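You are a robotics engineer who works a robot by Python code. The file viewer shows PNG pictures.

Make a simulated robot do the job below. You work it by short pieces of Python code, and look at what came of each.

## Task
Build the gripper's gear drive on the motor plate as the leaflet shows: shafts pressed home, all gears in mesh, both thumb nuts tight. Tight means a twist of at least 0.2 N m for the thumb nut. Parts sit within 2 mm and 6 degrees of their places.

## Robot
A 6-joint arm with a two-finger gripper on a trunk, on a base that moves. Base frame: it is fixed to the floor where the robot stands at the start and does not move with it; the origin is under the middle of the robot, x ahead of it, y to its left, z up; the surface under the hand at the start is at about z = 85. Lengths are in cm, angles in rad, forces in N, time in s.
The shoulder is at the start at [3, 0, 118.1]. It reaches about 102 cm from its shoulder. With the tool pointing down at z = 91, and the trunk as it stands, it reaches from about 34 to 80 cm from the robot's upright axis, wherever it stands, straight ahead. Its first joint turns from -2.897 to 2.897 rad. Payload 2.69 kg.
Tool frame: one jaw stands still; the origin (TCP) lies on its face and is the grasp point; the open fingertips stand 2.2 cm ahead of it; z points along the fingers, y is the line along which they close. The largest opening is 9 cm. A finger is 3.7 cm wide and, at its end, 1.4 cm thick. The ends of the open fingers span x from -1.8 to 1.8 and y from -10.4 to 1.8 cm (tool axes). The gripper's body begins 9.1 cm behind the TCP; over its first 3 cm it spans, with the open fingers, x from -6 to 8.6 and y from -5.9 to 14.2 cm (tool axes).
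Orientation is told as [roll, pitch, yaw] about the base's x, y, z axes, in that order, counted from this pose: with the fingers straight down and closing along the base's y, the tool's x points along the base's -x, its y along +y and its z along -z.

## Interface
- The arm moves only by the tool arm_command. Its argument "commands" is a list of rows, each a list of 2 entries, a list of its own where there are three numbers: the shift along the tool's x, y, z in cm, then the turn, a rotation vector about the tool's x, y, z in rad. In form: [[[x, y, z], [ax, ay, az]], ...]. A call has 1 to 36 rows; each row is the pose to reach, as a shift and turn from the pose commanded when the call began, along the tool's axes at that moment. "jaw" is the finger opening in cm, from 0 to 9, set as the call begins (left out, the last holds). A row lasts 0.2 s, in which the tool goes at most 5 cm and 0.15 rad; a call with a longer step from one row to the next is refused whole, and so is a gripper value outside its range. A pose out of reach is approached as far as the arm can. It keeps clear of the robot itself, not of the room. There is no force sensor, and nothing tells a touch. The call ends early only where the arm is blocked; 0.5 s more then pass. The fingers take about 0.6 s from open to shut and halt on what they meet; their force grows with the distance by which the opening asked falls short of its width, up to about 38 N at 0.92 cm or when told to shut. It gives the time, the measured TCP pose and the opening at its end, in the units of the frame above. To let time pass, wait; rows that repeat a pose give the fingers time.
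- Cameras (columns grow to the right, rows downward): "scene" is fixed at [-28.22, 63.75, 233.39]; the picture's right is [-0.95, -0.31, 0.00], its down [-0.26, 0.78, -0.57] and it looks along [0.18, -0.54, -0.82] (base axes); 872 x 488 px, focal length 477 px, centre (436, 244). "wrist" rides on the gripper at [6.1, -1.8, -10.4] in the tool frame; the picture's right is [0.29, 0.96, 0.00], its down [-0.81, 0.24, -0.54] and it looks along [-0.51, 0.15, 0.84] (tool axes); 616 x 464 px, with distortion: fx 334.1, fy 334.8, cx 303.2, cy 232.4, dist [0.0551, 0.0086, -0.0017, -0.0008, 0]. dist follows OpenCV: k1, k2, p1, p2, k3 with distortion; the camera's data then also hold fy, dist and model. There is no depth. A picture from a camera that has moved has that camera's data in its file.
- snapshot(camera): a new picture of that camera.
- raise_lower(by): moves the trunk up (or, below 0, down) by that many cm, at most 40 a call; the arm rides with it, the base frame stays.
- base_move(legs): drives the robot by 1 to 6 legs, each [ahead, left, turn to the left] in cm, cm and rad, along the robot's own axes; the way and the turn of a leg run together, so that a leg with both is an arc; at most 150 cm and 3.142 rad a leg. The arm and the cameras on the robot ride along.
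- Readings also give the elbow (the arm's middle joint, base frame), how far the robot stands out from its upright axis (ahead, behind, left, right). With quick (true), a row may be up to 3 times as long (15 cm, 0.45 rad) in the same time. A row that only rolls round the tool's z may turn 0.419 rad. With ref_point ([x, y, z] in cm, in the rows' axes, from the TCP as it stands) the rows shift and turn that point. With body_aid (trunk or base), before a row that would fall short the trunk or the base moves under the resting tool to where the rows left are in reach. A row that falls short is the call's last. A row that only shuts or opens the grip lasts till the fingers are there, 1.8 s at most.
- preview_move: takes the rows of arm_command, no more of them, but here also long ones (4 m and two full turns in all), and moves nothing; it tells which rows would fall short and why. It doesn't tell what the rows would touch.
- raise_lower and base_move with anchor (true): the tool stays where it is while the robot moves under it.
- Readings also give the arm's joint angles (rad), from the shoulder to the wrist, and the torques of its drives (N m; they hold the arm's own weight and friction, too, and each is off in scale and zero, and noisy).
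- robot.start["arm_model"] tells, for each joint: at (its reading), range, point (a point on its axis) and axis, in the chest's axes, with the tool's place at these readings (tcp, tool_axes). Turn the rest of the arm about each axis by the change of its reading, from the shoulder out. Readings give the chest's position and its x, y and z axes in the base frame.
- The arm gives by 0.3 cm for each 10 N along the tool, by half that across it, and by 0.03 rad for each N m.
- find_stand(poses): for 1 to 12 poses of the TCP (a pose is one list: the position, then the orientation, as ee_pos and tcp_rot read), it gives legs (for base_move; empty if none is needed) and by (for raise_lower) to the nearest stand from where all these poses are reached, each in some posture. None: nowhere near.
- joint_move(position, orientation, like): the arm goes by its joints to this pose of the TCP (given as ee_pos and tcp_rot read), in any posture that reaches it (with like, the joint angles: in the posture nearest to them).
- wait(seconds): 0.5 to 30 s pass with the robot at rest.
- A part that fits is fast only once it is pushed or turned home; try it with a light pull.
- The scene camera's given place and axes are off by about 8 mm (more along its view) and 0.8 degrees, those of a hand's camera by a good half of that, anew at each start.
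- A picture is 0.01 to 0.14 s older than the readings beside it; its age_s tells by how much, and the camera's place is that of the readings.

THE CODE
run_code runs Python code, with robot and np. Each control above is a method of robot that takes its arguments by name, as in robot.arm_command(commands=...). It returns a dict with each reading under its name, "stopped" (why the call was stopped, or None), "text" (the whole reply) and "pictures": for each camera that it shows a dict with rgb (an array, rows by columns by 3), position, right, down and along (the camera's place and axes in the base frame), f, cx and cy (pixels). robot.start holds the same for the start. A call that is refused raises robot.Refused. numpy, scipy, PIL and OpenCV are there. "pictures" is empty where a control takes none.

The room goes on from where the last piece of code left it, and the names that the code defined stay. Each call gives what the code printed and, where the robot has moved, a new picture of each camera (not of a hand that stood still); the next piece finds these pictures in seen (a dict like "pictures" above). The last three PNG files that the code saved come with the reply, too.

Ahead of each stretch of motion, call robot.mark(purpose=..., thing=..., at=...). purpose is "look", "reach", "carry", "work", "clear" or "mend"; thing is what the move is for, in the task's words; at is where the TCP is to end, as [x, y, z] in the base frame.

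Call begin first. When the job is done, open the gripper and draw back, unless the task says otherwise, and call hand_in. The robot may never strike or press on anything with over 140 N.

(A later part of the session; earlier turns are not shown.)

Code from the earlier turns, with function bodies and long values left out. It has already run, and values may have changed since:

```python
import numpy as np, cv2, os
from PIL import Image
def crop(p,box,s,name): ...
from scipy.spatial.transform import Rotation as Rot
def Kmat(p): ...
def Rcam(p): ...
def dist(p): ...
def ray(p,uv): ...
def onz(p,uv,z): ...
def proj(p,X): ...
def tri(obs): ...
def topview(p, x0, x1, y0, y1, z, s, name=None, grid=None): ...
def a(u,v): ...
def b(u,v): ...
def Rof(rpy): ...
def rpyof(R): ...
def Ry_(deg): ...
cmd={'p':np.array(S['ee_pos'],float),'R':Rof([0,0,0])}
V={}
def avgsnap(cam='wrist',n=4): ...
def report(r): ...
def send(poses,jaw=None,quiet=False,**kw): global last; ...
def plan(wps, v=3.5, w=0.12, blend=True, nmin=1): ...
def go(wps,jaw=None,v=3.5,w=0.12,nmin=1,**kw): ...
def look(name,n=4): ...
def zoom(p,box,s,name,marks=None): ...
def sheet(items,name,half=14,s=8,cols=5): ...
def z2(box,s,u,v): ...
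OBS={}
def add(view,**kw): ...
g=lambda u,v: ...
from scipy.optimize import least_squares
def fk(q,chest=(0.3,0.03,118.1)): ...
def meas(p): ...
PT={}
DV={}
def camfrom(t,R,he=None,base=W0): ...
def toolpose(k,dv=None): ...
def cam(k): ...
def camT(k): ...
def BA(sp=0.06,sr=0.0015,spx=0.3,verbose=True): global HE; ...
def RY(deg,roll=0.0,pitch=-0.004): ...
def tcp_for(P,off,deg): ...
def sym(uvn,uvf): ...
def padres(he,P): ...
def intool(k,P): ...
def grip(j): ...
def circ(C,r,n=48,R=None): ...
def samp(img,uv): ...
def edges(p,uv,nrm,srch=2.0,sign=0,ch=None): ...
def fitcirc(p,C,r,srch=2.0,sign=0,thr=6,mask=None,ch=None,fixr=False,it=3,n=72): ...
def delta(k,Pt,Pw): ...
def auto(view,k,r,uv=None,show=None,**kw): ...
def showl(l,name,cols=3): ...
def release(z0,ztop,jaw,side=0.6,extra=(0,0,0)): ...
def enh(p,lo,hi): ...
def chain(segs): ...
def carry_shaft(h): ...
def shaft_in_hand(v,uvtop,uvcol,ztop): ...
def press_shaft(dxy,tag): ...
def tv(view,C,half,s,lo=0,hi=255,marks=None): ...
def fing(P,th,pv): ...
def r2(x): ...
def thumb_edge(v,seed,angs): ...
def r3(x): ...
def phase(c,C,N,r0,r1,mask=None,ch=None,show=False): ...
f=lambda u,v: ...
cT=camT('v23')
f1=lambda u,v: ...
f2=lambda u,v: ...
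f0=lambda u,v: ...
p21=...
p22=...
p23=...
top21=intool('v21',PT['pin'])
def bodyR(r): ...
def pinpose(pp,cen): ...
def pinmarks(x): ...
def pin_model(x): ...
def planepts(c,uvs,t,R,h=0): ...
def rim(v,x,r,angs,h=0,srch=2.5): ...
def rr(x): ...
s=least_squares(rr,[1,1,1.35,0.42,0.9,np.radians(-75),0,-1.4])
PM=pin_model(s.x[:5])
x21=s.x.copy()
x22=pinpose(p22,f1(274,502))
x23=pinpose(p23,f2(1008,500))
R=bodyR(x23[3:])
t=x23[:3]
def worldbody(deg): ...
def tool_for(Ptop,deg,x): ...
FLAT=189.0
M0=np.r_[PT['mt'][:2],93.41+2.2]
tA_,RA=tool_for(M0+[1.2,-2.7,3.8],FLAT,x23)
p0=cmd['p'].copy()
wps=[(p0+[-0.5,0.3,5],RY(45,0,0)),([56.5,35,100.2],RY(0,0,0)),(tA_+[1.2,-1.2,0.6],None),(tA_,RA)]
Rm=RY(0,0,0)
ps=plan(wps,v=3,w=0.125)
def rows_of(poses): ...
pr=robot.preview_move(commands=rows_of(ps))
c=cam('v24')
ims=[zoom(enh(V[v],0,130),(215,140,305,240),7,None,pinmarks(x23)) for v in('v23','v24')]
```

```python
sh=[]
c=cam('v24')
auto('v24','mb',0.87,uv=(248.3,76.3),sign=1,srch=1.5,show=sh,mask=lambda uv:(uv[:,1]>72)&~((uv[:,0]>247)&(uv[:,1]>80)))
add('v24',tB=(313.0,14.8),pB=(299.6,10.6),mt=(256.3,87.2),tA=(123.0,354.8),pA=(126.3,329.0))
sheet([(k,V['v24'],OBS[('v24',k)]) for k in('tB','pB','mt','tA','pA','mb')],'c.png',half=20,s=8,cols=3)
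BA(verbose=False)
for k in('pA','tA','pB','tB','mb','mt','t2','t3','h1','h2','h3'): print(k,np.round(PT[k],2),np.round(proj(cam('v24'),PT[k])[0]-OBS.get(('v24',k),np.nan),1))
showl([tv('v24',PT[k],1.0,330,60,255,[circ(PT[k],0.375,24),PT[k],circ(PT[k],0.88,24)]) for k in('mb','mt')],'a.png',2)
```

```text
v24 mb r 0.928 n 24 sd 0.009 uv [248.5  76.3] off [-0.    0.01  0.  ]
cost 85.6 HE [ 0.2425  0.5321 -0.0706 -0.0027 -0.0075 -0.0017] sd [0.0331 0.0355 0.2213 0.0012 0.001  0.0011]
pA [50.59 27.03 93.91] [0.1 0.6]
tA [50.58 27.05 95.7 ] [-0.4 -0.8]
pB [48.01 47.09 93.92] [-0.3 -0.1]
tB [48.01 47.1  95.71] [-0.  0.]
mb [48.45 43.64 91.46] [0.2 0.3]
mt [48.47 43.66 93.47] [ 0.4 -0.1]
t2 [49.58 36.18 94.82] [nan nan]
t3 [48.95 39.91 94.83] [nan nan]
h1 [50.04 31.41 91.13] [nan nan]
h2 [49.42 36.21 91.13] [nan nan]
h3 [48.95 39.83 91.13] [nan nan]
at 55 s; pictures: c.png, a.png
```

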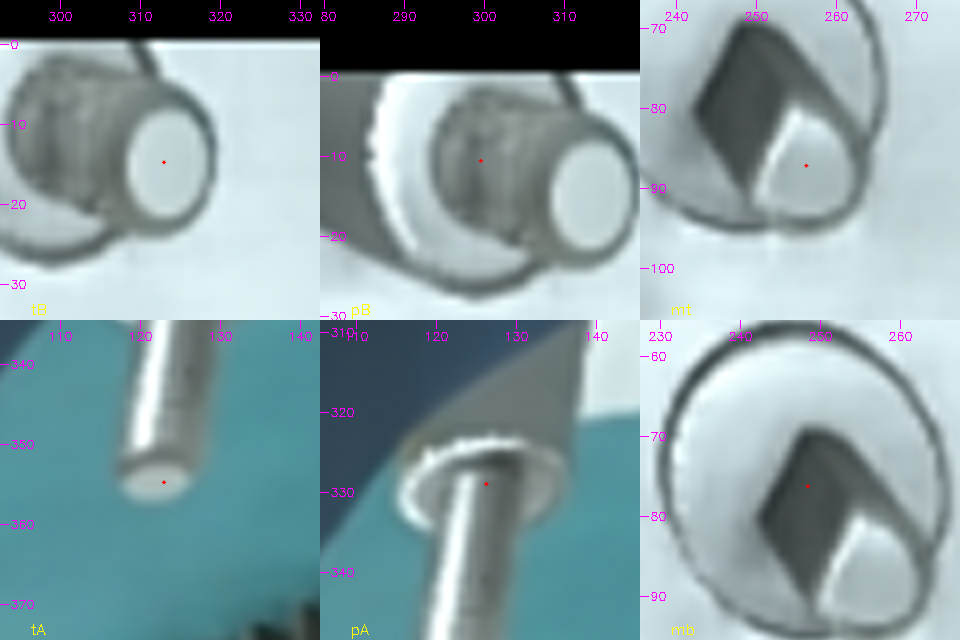

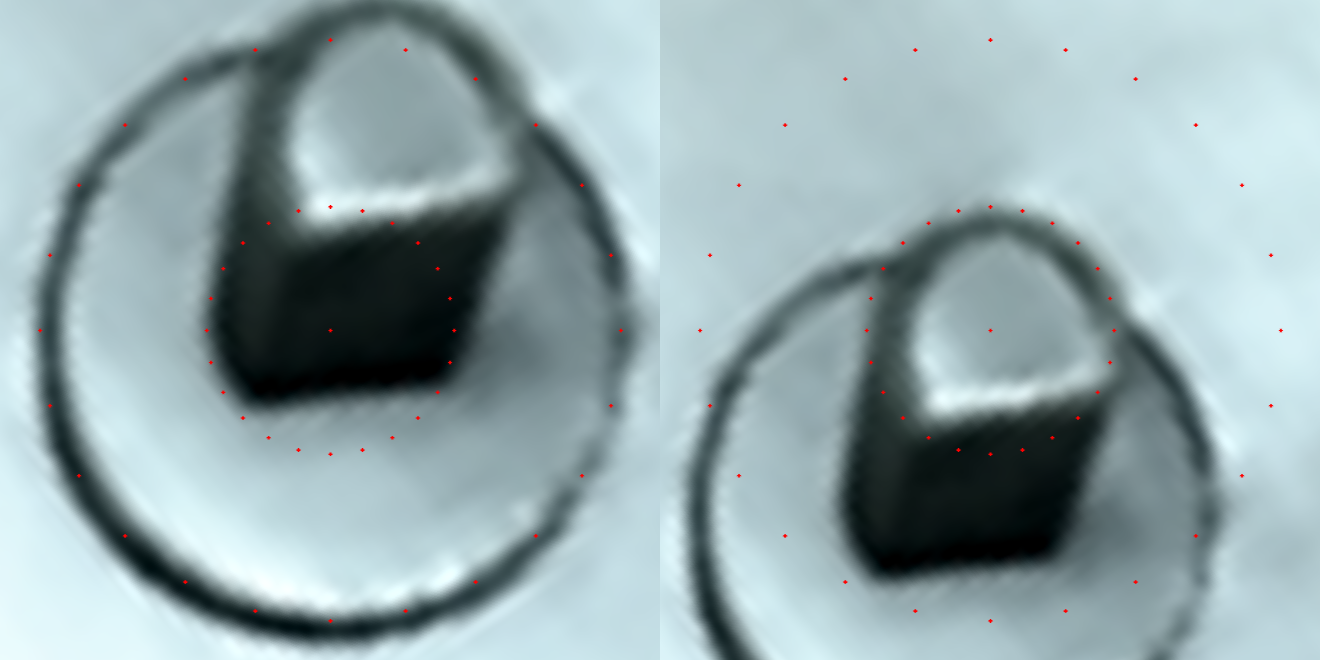

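```python
add('v24',tA=(122.4,354.7),pA=(125.6,329.3))
def refit_pin():
    global cT,top21,PM,x21,x23
    cT=camT('v23'); top21=intool('v21',PT['pin'])
    def rr(x):
        M=pin_model(x[:5]); R=bodyR([0,0,x[5]]); t=np.r_[x[6:8],top21[2]]
        return np.concatenate([proj(cT,t+R@M[k])[0]-uv for k,uv in p21.items()]+[proj(cT,t)[0]-(246.6,210.6)])
    s=least_squares(rr,x21); x21=s.x.copy(); PM=pin_model(s.x[:5]); x23=pinpose(p23,f2(1008,500))
refit_pin()
FLAT=187.5
M0=np.r_[(PT['mt'][:2]+PT['mb'][:2])/2,PT['mt'][2]+2.2]
off=toolpose('v24')[0]-cmd['p']; print('off',off)
t1,R1=tool_for(M0+[0,0,0.7],FLAT,x23); t1=t1-off*[0.5,0.5,0]
go([(t1+[0.1,-0.2,1.6],R1),(t1,R1)],v=1.2)
look('v25',8); c=cam('v25')
zoom(c,(200,20,380,240),5,'a.png',[proj(c,[PT[k] for k in('mt','mb','pB','tB','t3')])]);
```

```text
[ 0.03 -0.72  0.57] [ 17.1  -0.5 -74.3] sd [0.05 0.01 0.09] [0.5 0.7 0.6] [ 0.3 -0.4 -0.7  0.2  0.  -0.1 -0.   0.4 -0.2  0.1  0.1 -0.  -0.3 -0.7
 -0.2 -1.2  0.5  0.8]
off [ 0.06708041 -0.05703927  0.04015047]
t 56.5 ee [48.84, 43.79, 97.17] rot [0.295, 0.009, -1.16] w 1.49 | cmd [48.92 43.85 97.12] err [-0.08 -0.06  0.05] [-0.0005  0.0029  0.0063] stopped None
   q [-0.801, 0.709, 0.0, 1.735, -0.251, 0.429, 2.178] tau [-0.68, -26.18, 0.2, -6.94, -0.12, -0.49, -0.04] chest [0.33, 0.22, 118.04]
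v25 cam in tool [  6.05  -1.75 -10.32]
at 57 s; pictures: scene, wrist, a.png
```

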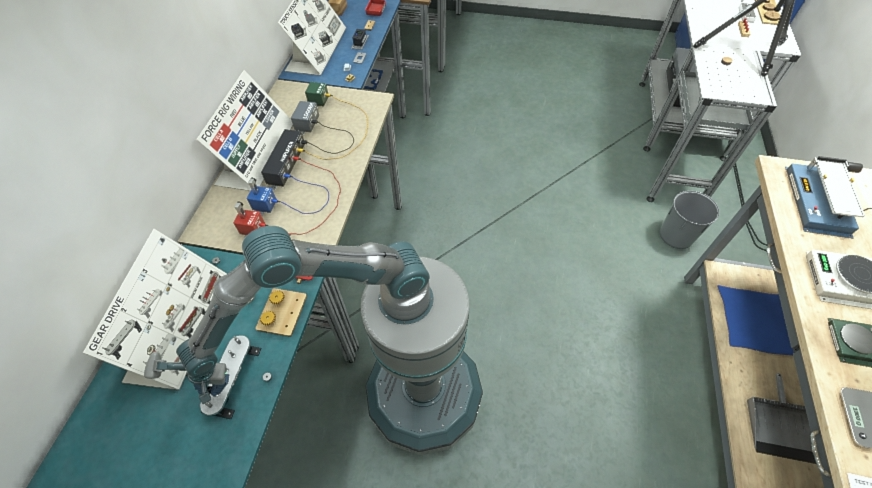

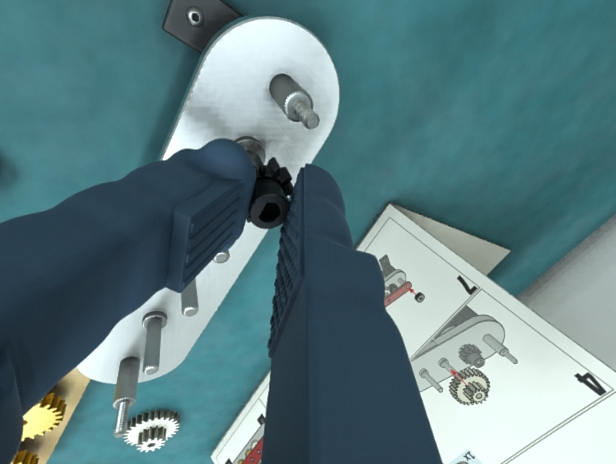

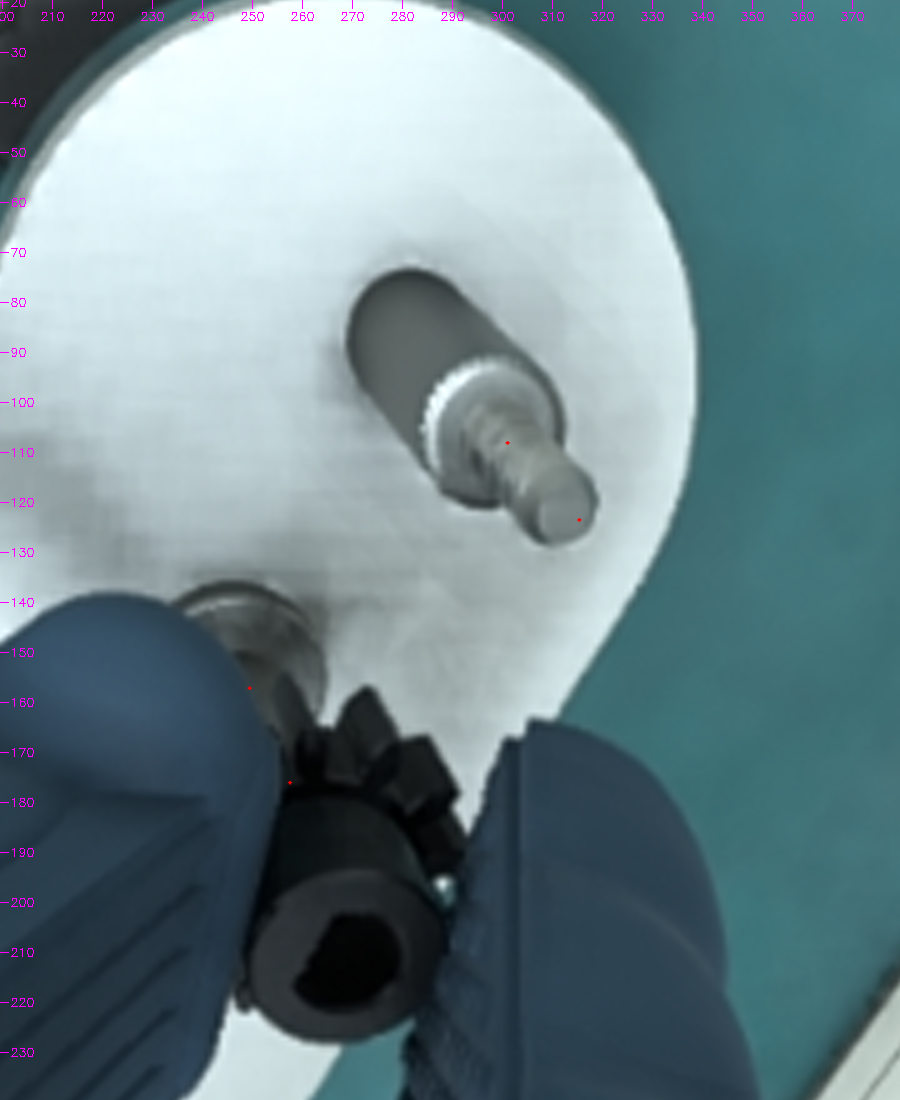

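```python
sh=[]
auto('v25','mb',0.92,uv=(246.8,155.2),sign=1,srch=1.5,show=sh,fixr=True,mask=lambda uv:(uv[:,0]>238)&(uv[:,1]<160)&((uv[:,1]<142)|(uv[:,0]>258)))
add('v25',tB=(312.4,122.4),pB=(298.7,106.2),tA=(118.5,434.5),pA=(123.8,402),scrB=(195,17),t1=(150.5,371),t2=(189.7,311),t3=(221.7,257))
sheet([(k,V['v25'],OBS[('v25',k)]) for k in('tB','pB','tA','pA','mb','scrB','t1','t2','t3')],'c.png',half=20,s=8,cols=3)
```

```text
v25 mb r 0.92 n 24 sd 0.01 uv [246.2 154.5] off [-0.21  0.02  0.  ]
at 57 s; pictures: c.png
```

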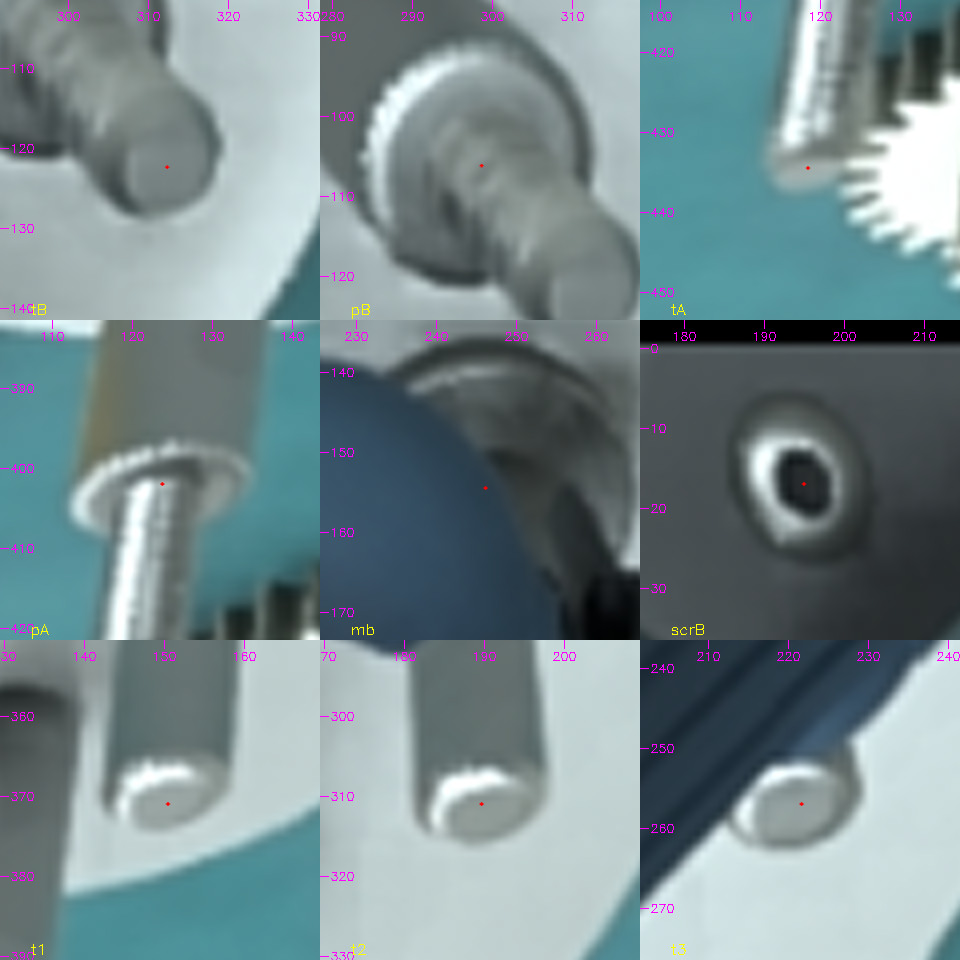

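```python
add('v25',tB=(312.1,122.6),pB=(298.7,106.5),tA=(118.0,434.5),pA=(123.6,403.0),scrB=(194.6,16.6),t1=(150.4,371.2),t2=(189.6,311.8),t3=(220.9,257.6),mb=(246.8,156.0))
BA(verbose=False); refit_pin()
for k in('pA','tA','pB','tB','mb','mt','t1','t2','t3','scrB'): print(k,np.round(PT[k],2),np.round(proj(cam('v25'),PT[k])[0]-OBS.get(('v25',k),np.nan),1))
t,R=toolpose('v25'); Rb=R@bodyR(x23[3:]); bot=t+R@x23[:3]+Rb@[0,0,2.2]
M0=np.r_[(PT['mt'][:2]+PT['mb'][:2])/2,PT['mt'][2]]
print('DV',np.round(DV['v25'],3),'axis',Rb[:,2],'flat',np.degrees(np.arctan2(Rb[1,0],Rb[0,0]))%360,'bottom',bot,'delta',M0-bot)
```

```text
cost 91.5 HE [ 0.2415  0.5432  0.0229 -0.0025 -0.0073 -0.002 ] sd [0.0296 0.0341 0.2128 0.0011 0.0009 0.0011]
[ 0.03 -0.7   0.66] [ 17.1  -0.5 -74.3] sd [0.05 0.01 0.09] [0.5 0.7 0.6] [ 0.3 -0.4 -0.7  0.2  0.  -0.1 -0.   0.4 -0.2  0.1  0.1 -0.  -0.3 -0.7
 -0.2 -1.2  0.5  0.8]
pA [50.57 27.03 93.81] [-0.3  0. ]
tA [50.56 27.05 95.6 ] [ 0.4 -0. ]
pB [47.99 47.1  93.81] [-0.3  0.2]
tB [47.99 47.1  95.61] [ 0.2 -0.2]
mb [48.43 43.64 91.34] [0.3 0.1]
mt [48.46 43.66 93.37] [nan nan]
t1 [50.01 31.43 94.7 ] [-0.2 -0. ]
t2 [49.55 36.21 94.69] [0.1 0.3]
t3 [48.95 39.9  94.74] [-0.3 -0.3]
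scrB [44.21 46.7  85.77] [ 0. -0.]
DV [ 0.051  0.022  0.023 -0.    -0.     0.   ] axis [-0.00200348 -0.00112726 -0.99999736] flat 187.8914654756349 bottom [48.47430929 43.6423577  94.1230509 ] delta [-0.03180453  0.00998468 -0.75787953]
at 57 s; pictures: none, as the robot has not moved
```

```python
p0=cmd['p']+[-0.03,0.01,0]; R=cmd['R']
r=send([(p0+[0,0,-dz],R) for dz in(0.35,0.7,1.0,1.3)])
if r['ee_pos'][2]-cmd['p'][2]<0.22 and r['joint torques'][1]<-24.5:
    r=send([(p0+[0,0,-dz],R) for dz in(1.7,2.1,2.5,2.8)])
look('v26',6); c=cam('v26')
zoom(enh(V['v26'],0,130),(215,140,305,240),8,'a.png',pinmarks(x23));
```

```text
t 57.6 ee [48.75, 43.91, 95.96] rot [0.293, 0.009, -1.16] w 1.49 | cmd [48.89 43.86 95.82] err [-0.14  0.05  0.14] [-0.0013  0.0047  0.0064] stopped None
   q [-0.803, 0.731, 0.0, 1.733, -0.264, 0.412, 2.194] tau [-2.05, -25.79, 0.14, -7.52, -0.21, -0.96, 0.05] chest [0.31, 0.19, 118.04]
t 58.6 ee [48.84, 43.94, 94.5] rot [0.295, 0.01, -1.16] w 1.49 | cmd [48.89 43.86 94.32] err [-0.05  0.08  0.18] [0.0004 0.0033 0.0063] stopped None
   q [-0.801, 0.756, 0.0, 1.735, -0.279, 0.382, 2.21] tau [0.06, -24.36, 0.12, -6.23, -0.4, -0.49, 0.04] chest [0.28, 0.21, 118.04]
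v26 cam in tool [  6.15  -2.02 -10.26]
at 59 s; pictures: scene, wrist, a.png
```

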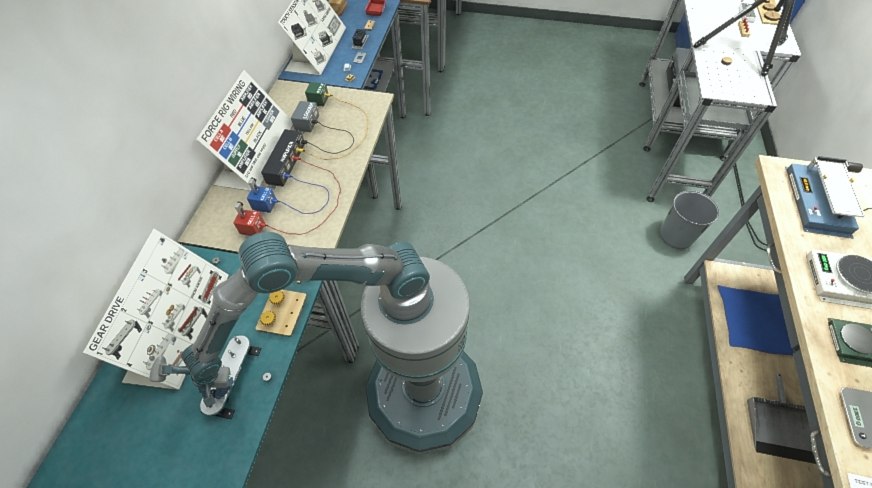

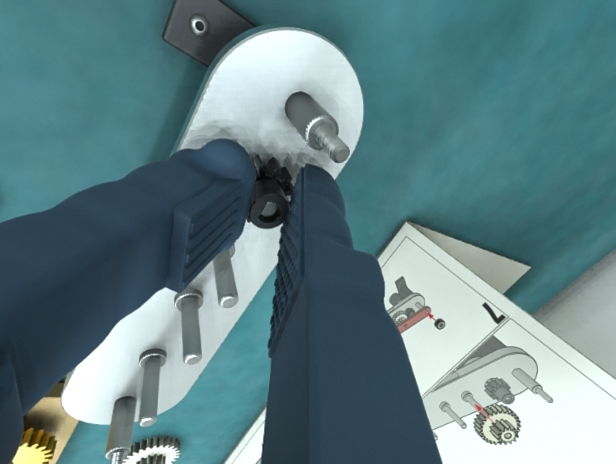

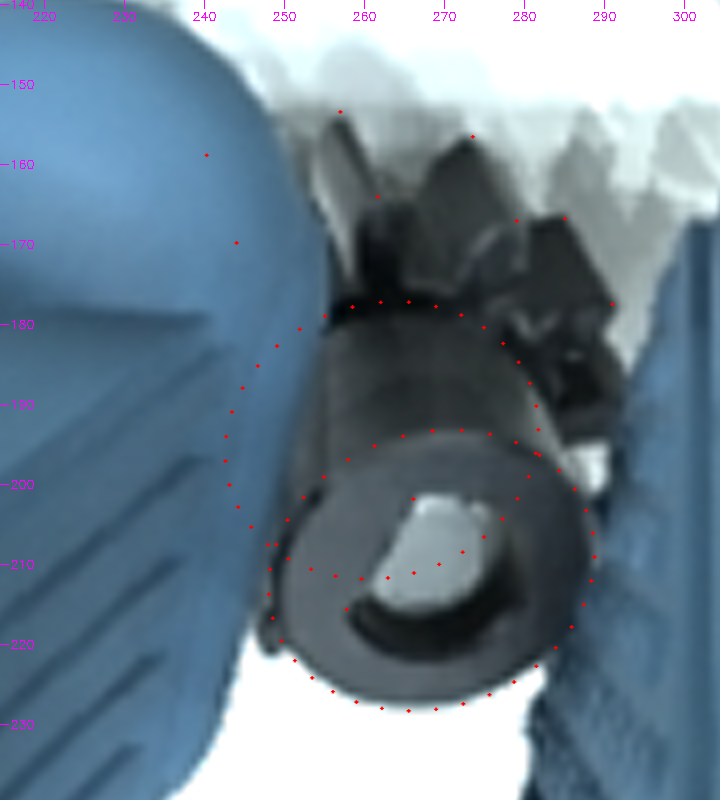

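```python
robot.mark(purpose='work',thing='pinion',at=[48.85,43.9,94.3])
p0=cmd['p'].copy()
send([(p0+[0,0,-dz],R) for dz in(0.25,0.5,0.65,0.65)])
look('v27',6)
ims=[zoom(enh(V[v],0,160),(225,100,355,240),5,None,pinmarks(x23)) for v in('v26','v27')]; Image.fromarray(np.hstack(ims)).save('a.png')
```

```text
t 59.5 ee [48.84, 43.96, 94.49] rot [0.3, 0.009, -1.17] w 1.49 | cmd [48.89 43.86 93.67] err [-0.05  0.1   0.82] [ 0.0015 -0.0017 -0.0037] stopped None
   q [-0.805, 0.761, 0.0, 1.73, -0.293, 0.386, 2.234] tau [-1.44, -17.66, 0.24, -4.56, 0.07, -0.49, 0.01] chest [0.16, 0.17, 118.19]
v27 cam in tool [  6.01  -1.82 -10.5 ]
at 60 s; pictures: scene, wrist, a.png
```

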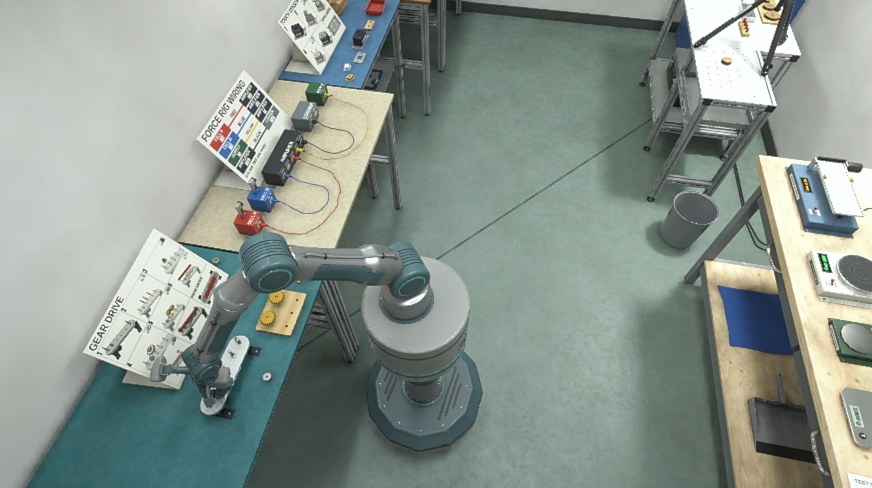

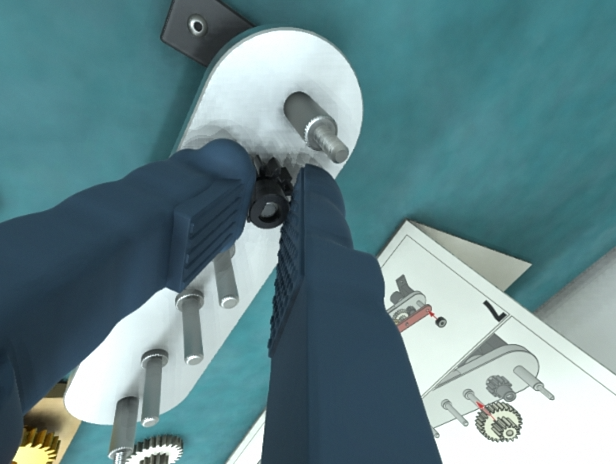

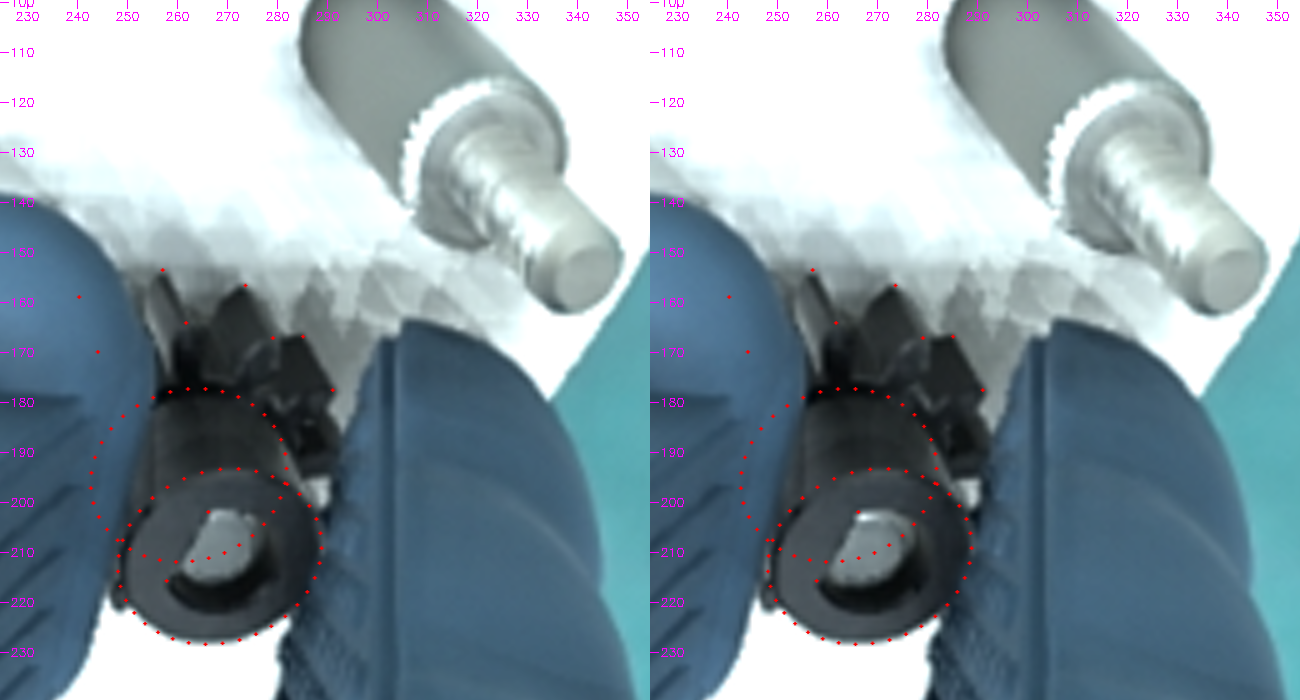

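```python
f=lambda u,v:z2((225,100),5,u-650,v)
add('v27',tB=f(1229,277),pB=f(1130,165),scrB=(196.5,25),t1=(149.5,422.5),t2=(193.5,360),t3=(229,303),mt=(269.3,208.6))
sheet([(k,V['v27'],OBS[('v27',k)]) for k in('tB','pB','scrB','t1','t2','t3','mt')],'c.png',half=20,s=8,cols=4)
BA(verbose=False); refit_pin()
for k in('pB','tB','mb','mt','t1','t2','t3','scrB'): print(k,np.round(PT[k],2),np.round(proj(cam('v27'),PT[k])[0]-OBS.get(('v27',k),np.nan),1))
t,R_=toolpose('v27'); Rb=R_@bodyR(x23[3:]); bot=t+R_@x23[:3]+Rb@[0,0,2.2]; print(t,bot,PT['mb'])
```

```text
cost 100.2 HE [ 0.2326  0.5406  0.0233 -0.0026 -0.0075 -0.0021] sd [0.0285 0.0334 0.2074 0.001  0.0009 0.0011]
[ 0.02 -0.7   0.67] [ 17.1  -0.5 -74.4] sd [0.05 0.01 0.09] [0.5 0.7 0.6] [ 0.3 -0.4 -0.7  0.2  0.  -0.1 -0.   0.4 -0.2  0.1  0.1 -0.  -0.3 -0.7
 -0.2 -1.2  0.5  0.8]
pB [47.99 47.12 93.81] [0.  0.1]
tB [47.99 47.12 95.61] [0.1 0.1]
mb [48.42 43.66 91.35] [nan nan]
mt [48.46 43.68 93.38] [-0.9 -0.2]
t1 [50.01 31.45 94.69] [0.  0.1]
t2 [49.55 36.22 94.69] [0.2 0.2]
t3 [48.95 39.9  94.75] [ 0.1 -0.4]
scrB [44.19 46.72 85.78] [0.1 0.1]
[48.85536786 43.84529352 94.48254086] [48.41142757 43.68215052 91.43444352] [48.42465941 43.65903122 91.3494531 ]
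at 60 s; pictures: c.png
```

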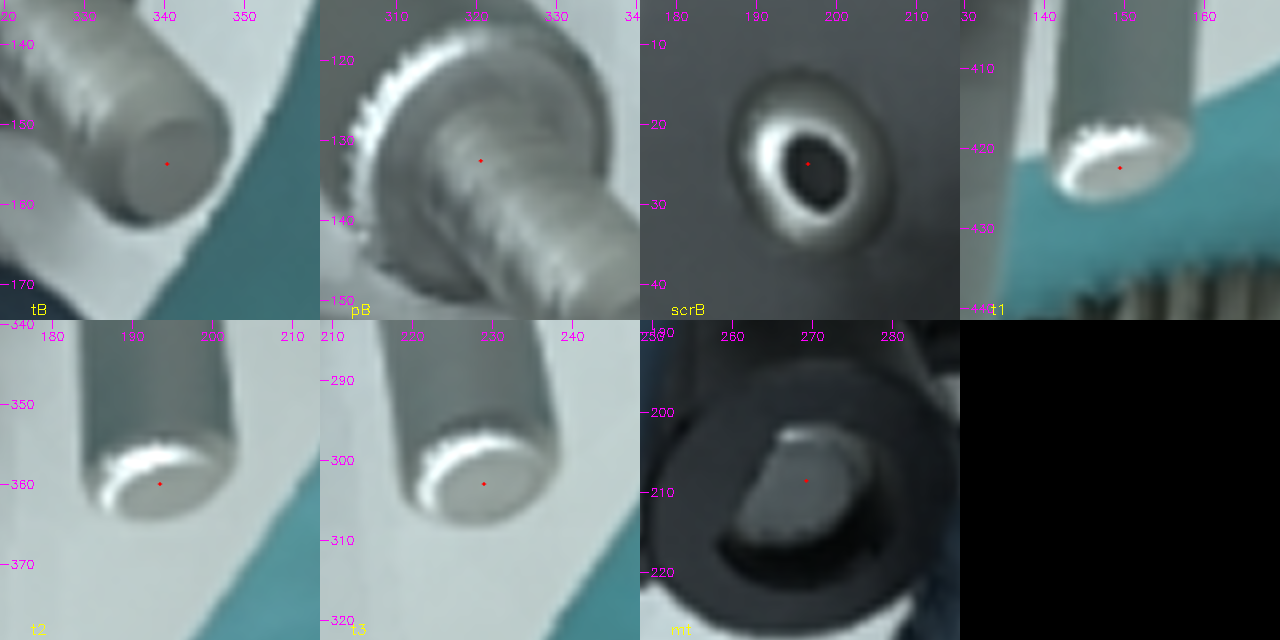

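```python
OBS.pop(('v27','mt'))
showl([zoom(V['v1'],(148,180,218,250),8,None),zoom(enh(V['v24'],0,300),(113,355,183,425),8,None),zoom(enh(V['v25'],0,300),(118,394,188,464),8,None),zoom(V['v2'],(0,35,70,105),8,None)],'a.png',2)
```

```text
at 60 s; pictures: a.png
```

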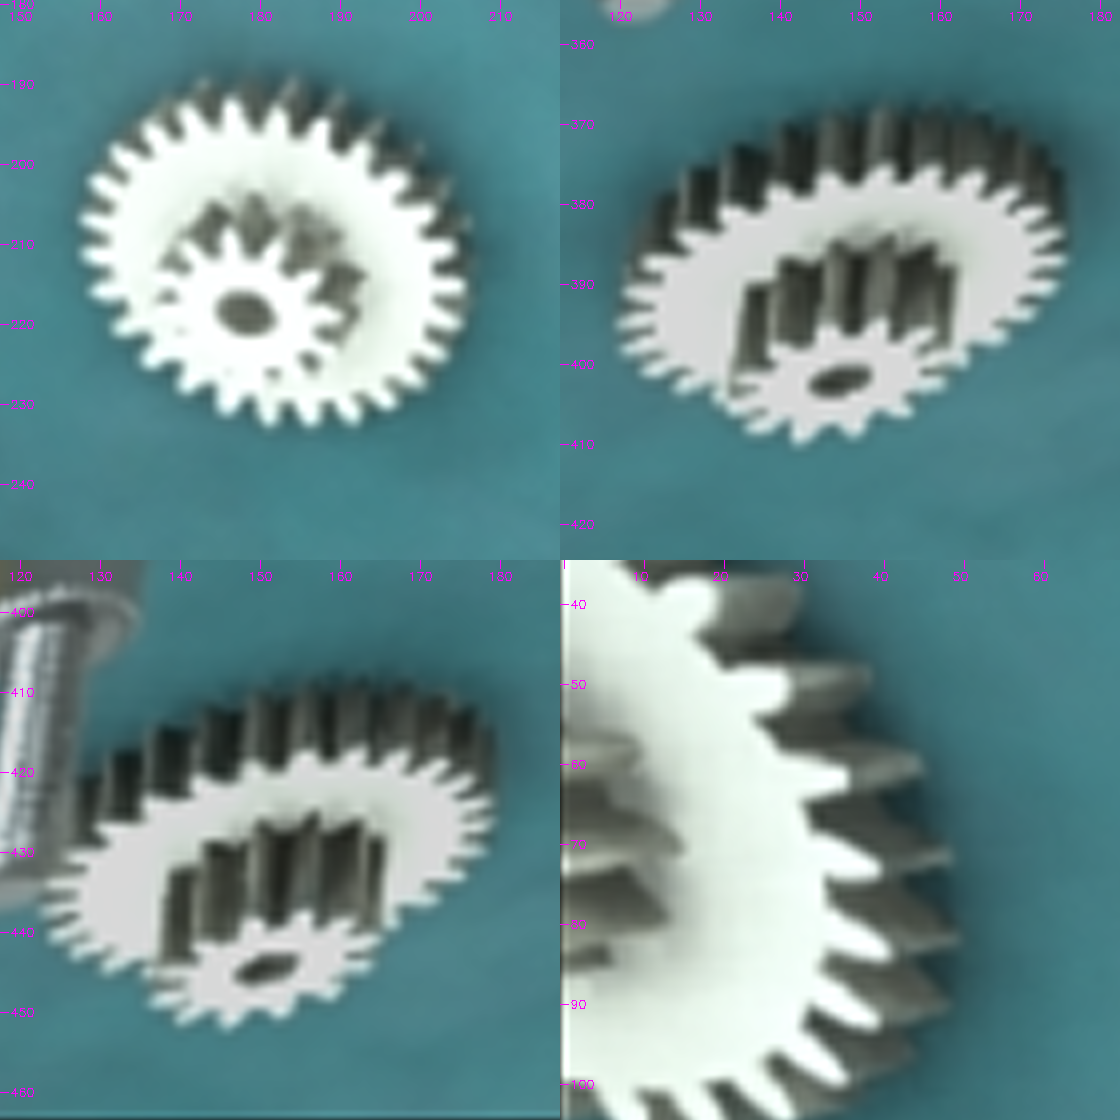

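```python
add('v1',wg=(178.2,218.6)); add('v24',wg=z2((113,355),8,840-560,381)); add('v25',wg=z2((118,394),8,267,968-560))
BA(verbose=False); print(PT['wg'],[np.round(proj(cam(v),PT['wg'])[0]-OBS[(v,'wg')],1) for v in('v1','v24','v25')])
P=PT['wg']
showl([tv(v,np.r_[P[:2],z],3.3,75,0,290,[circ(np.r_[P[:2],z],r,36),P]) for z,r in((P[2],1.36),(86.0,2.76)) for v in('v1','v24','v25')],'a.png',3)
def spec(c,C,r0,r1,Ns,amask=None,ch=(1,1,1)):
    A=np.linspace(0,2*np.pi,720,endpoint=False); rs=np.linspace(r0,r1,5)
    X=np.array([np.c_[C[0]+r*np.cos(A),C[1]+r*np.sin(A),np.full(len(A),C[2])] for r in rs]); uv=proj(c,X.reshape(-1,3)).reshape(len(rs),len(A),2)
    s_=(samp(c['img'],uv)@np.array(ch,np.float32)).mean(0)
    from scipy.ndimage import uniform_filter1d
    out={}
    for N in Ns:
        h=s_-uniform_filter1d(s_,int(720/N),mode='wrap'); w=np.ones(720) if amask is None else amask(np.degrees(A),uv[2]).astype(float)
        z=(w*h*np.exp(1j*N*A)).sum()/w.sum(); out[N]=(round(float(np.degrees(np.angle(z))/N),2),round(float(abs(z)),1))
    return out
print(spec(cam('v1'),np.r_[P[:2],86.0],2.5,2.68,[24,25,26,27,28]))
print(spec(cam('v1'),P,1.1,1.28,[11,12,13]))
for k in('g1','g2'): print(k,PT[k],spec(cam('v0'),PT[k],2.3,2.48,[23,24,25,26]))
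showl([tv(v,PT[k],3.6,75,0,255,[circ(PT[k],2.56,36),PT[k]]) for v,k in(('v3','g1'),('v16','g2'),('v5','g1'),('v13','g1'))],'b.png',2)
```

```text
cost 96.4 HE [ 0.2346  0.535   0.031  -0.003  -0.0076 -0.0022] sd [0.0284 0.0329 0.2073 0.001  0.0009 0.0011]
[60.60421826  9.90739658 87.29249764] [array([ 0.1, -0.1]), array([0.1, 0.1]), array([0., 0.])]
{24: (-4.68, 7.8), 25: (4.12, 23.1), 26: (-1.14, 107.8), 27: (1.0, 14.4), 28: (1.65, 8.9)}
{11: (-12.77, 52.1), 12: (5.34, 64.2), 13: (-6.85, 10.5)}
g1 [48.96180932  7.7196094  88.56621147] {23: (-1.22, 37.1), 24: (-7.13, 79.8), 25: (2.08, 11.3), 26: (2.67, 3.7)}
g2 [47.83435618 15.65251042 88.56511302] {23: (-2.0, 49.7), 24: (-6.83, 53.9), 25: (3.35, 11.3), 26: (4.15, 7.9)}
at 60 s; pictures: a.png, b.png
```

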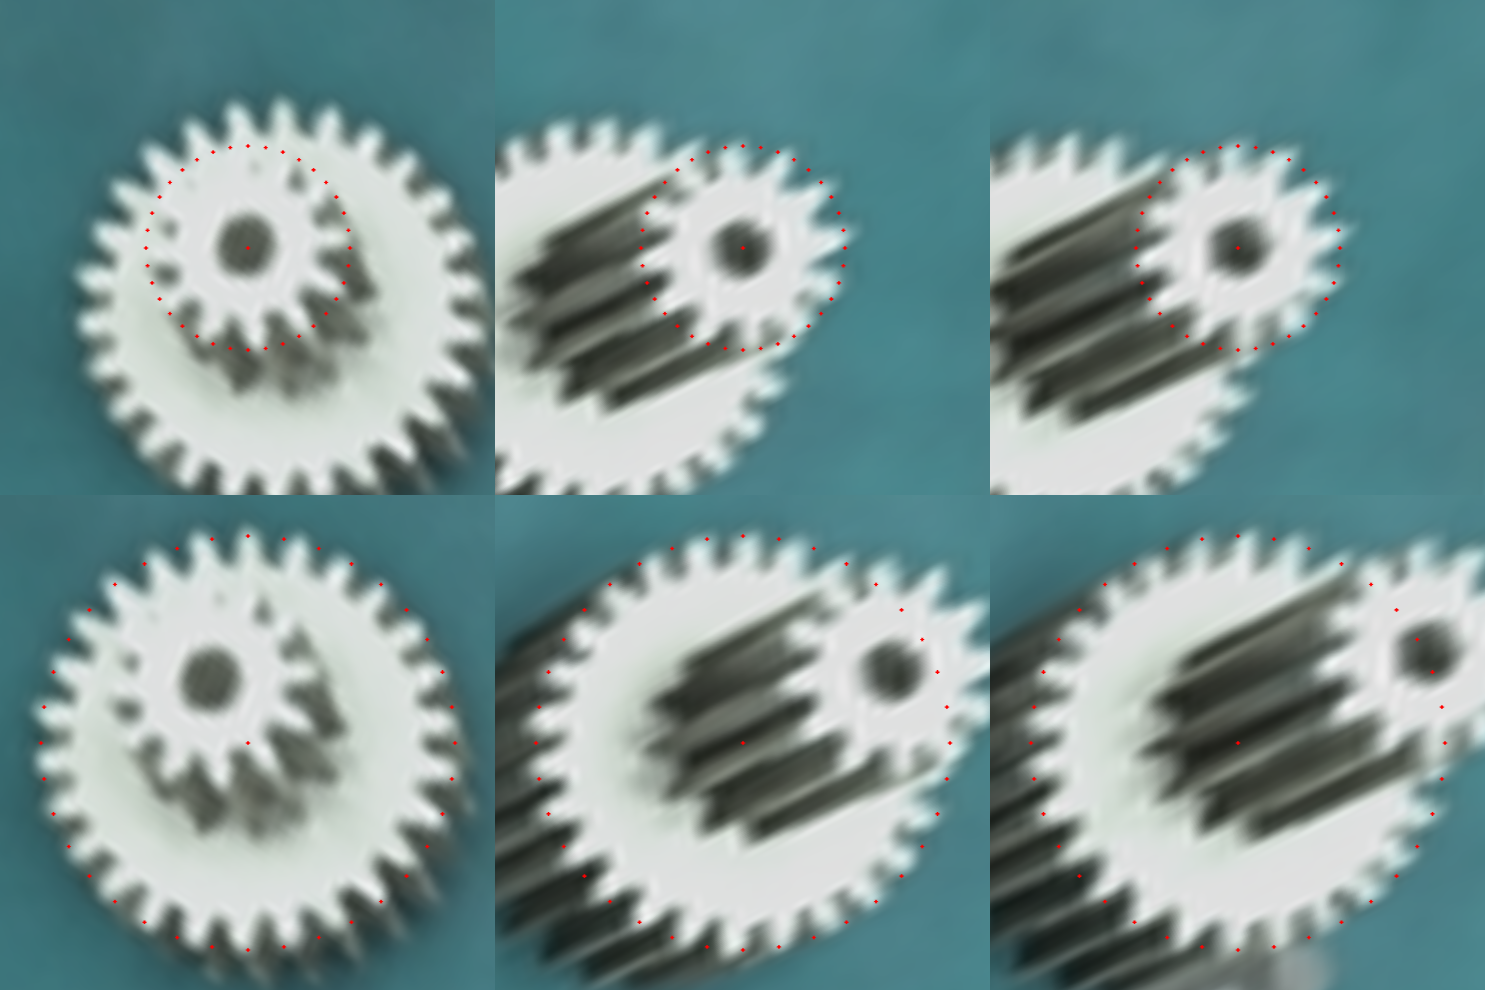

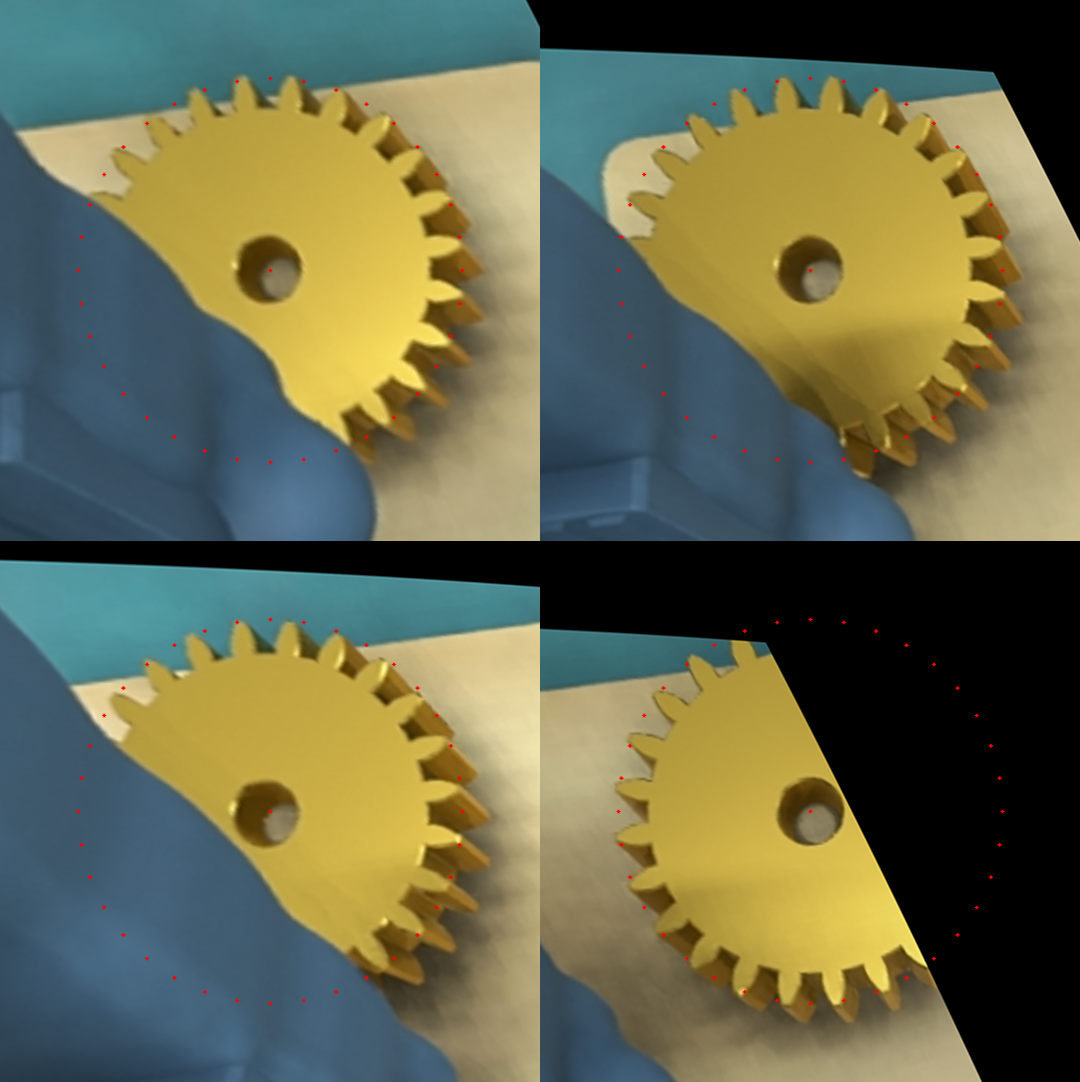

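```python
def RT(yaw,tilt): return Rof([np.radians(tilt),0,np.radians(yaw)])
robot.mark(purpose='clear',thing='pinion',at=[49.5,43.9,99])
R=cmd['R']; p=np.r_[cmd['p'][:2],94.45]; y=R[:,1]
send([(p,R),(p,R),(p,R),(p+y*0.25+[0,0,0.1],R),(p+y*0.5+[0,0,1.0],R),(p+y*0.5+[0,0,2.6],R),(p+y*0.5+[0,0,4.3],R)],jaw=3.7)
look('v28')
YW=80.0; RW=RT(YW,5)
tg=PT['wg']+[0,0,4.3]-RW@np.array([0,0.03-1.32-0.45,0.8]); print(tg)
robot.mark(purpose='reach',thing='white gear',at=list(tg-[0,0,4.3]))
ps=plan([([52.5,36,100.5],RT(-25,12)),([57,20,99],RT(45,6)),(tg+[0,0.5,2.5],RT(75,5)),(tg,RW)],v=3.2,w=0.13); print(len(ps))
send(ps)
look('v29',8); c=cam('v29')
zoom(c,(180,70,330,220),7,'a.png',[proj(c,circ(PT['wg'],0.42))])
c=cam('v28'); zoom(enh(c,0,200),(150,40,360,250),5,'b.png',[proj(c,[PT[k] for k in('mt','pB','tB','t3')])]);
```

```text
t 61.5 ee [49.29, 44.18, 98.76] rot [0.296, 0.007, -1.169] w 3.69 | cmd [49.33 44.04 98.9 ] err [-0.04  0.14 -0.14] [-0.0019  0.0012 -0.0027] stopped None
   q [-0.803, 0.689, 0.0, 1.714, -0.241, 0.469, 2.173] tau [-0.52, -26.44, -0.14, -6.98, -0.15, -0.33, -0.01] chest [0.3, 0.33, 118.05]
v28 cam in tool [  6.12  -1.82 -10.52]
[58.96583872 10.19628709 92.54110439]
22
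t 66.4 ee [58.94, 10.14, 92.58] rot [0.094, -0.001, 1.399] w 3.69 | cmd [58.97 10.2  92.54] err [-0.03 -0.06  0.04] [0.0021 0.0065 0.0027] stopped None
   q [-0.168, 0.808, 0.0, 1.658, 0.044, 0.761, -1.264] tau [-1.19, -26.82, 0.09, -6.03, -0.13, 0.16, 0.03] chest [0.44, -0.01, 118.04]
v29 cam in tool [  5.96  -1.87 -10.44]
at 66 s; pictures: scene, wrist, a.png, b.png
```

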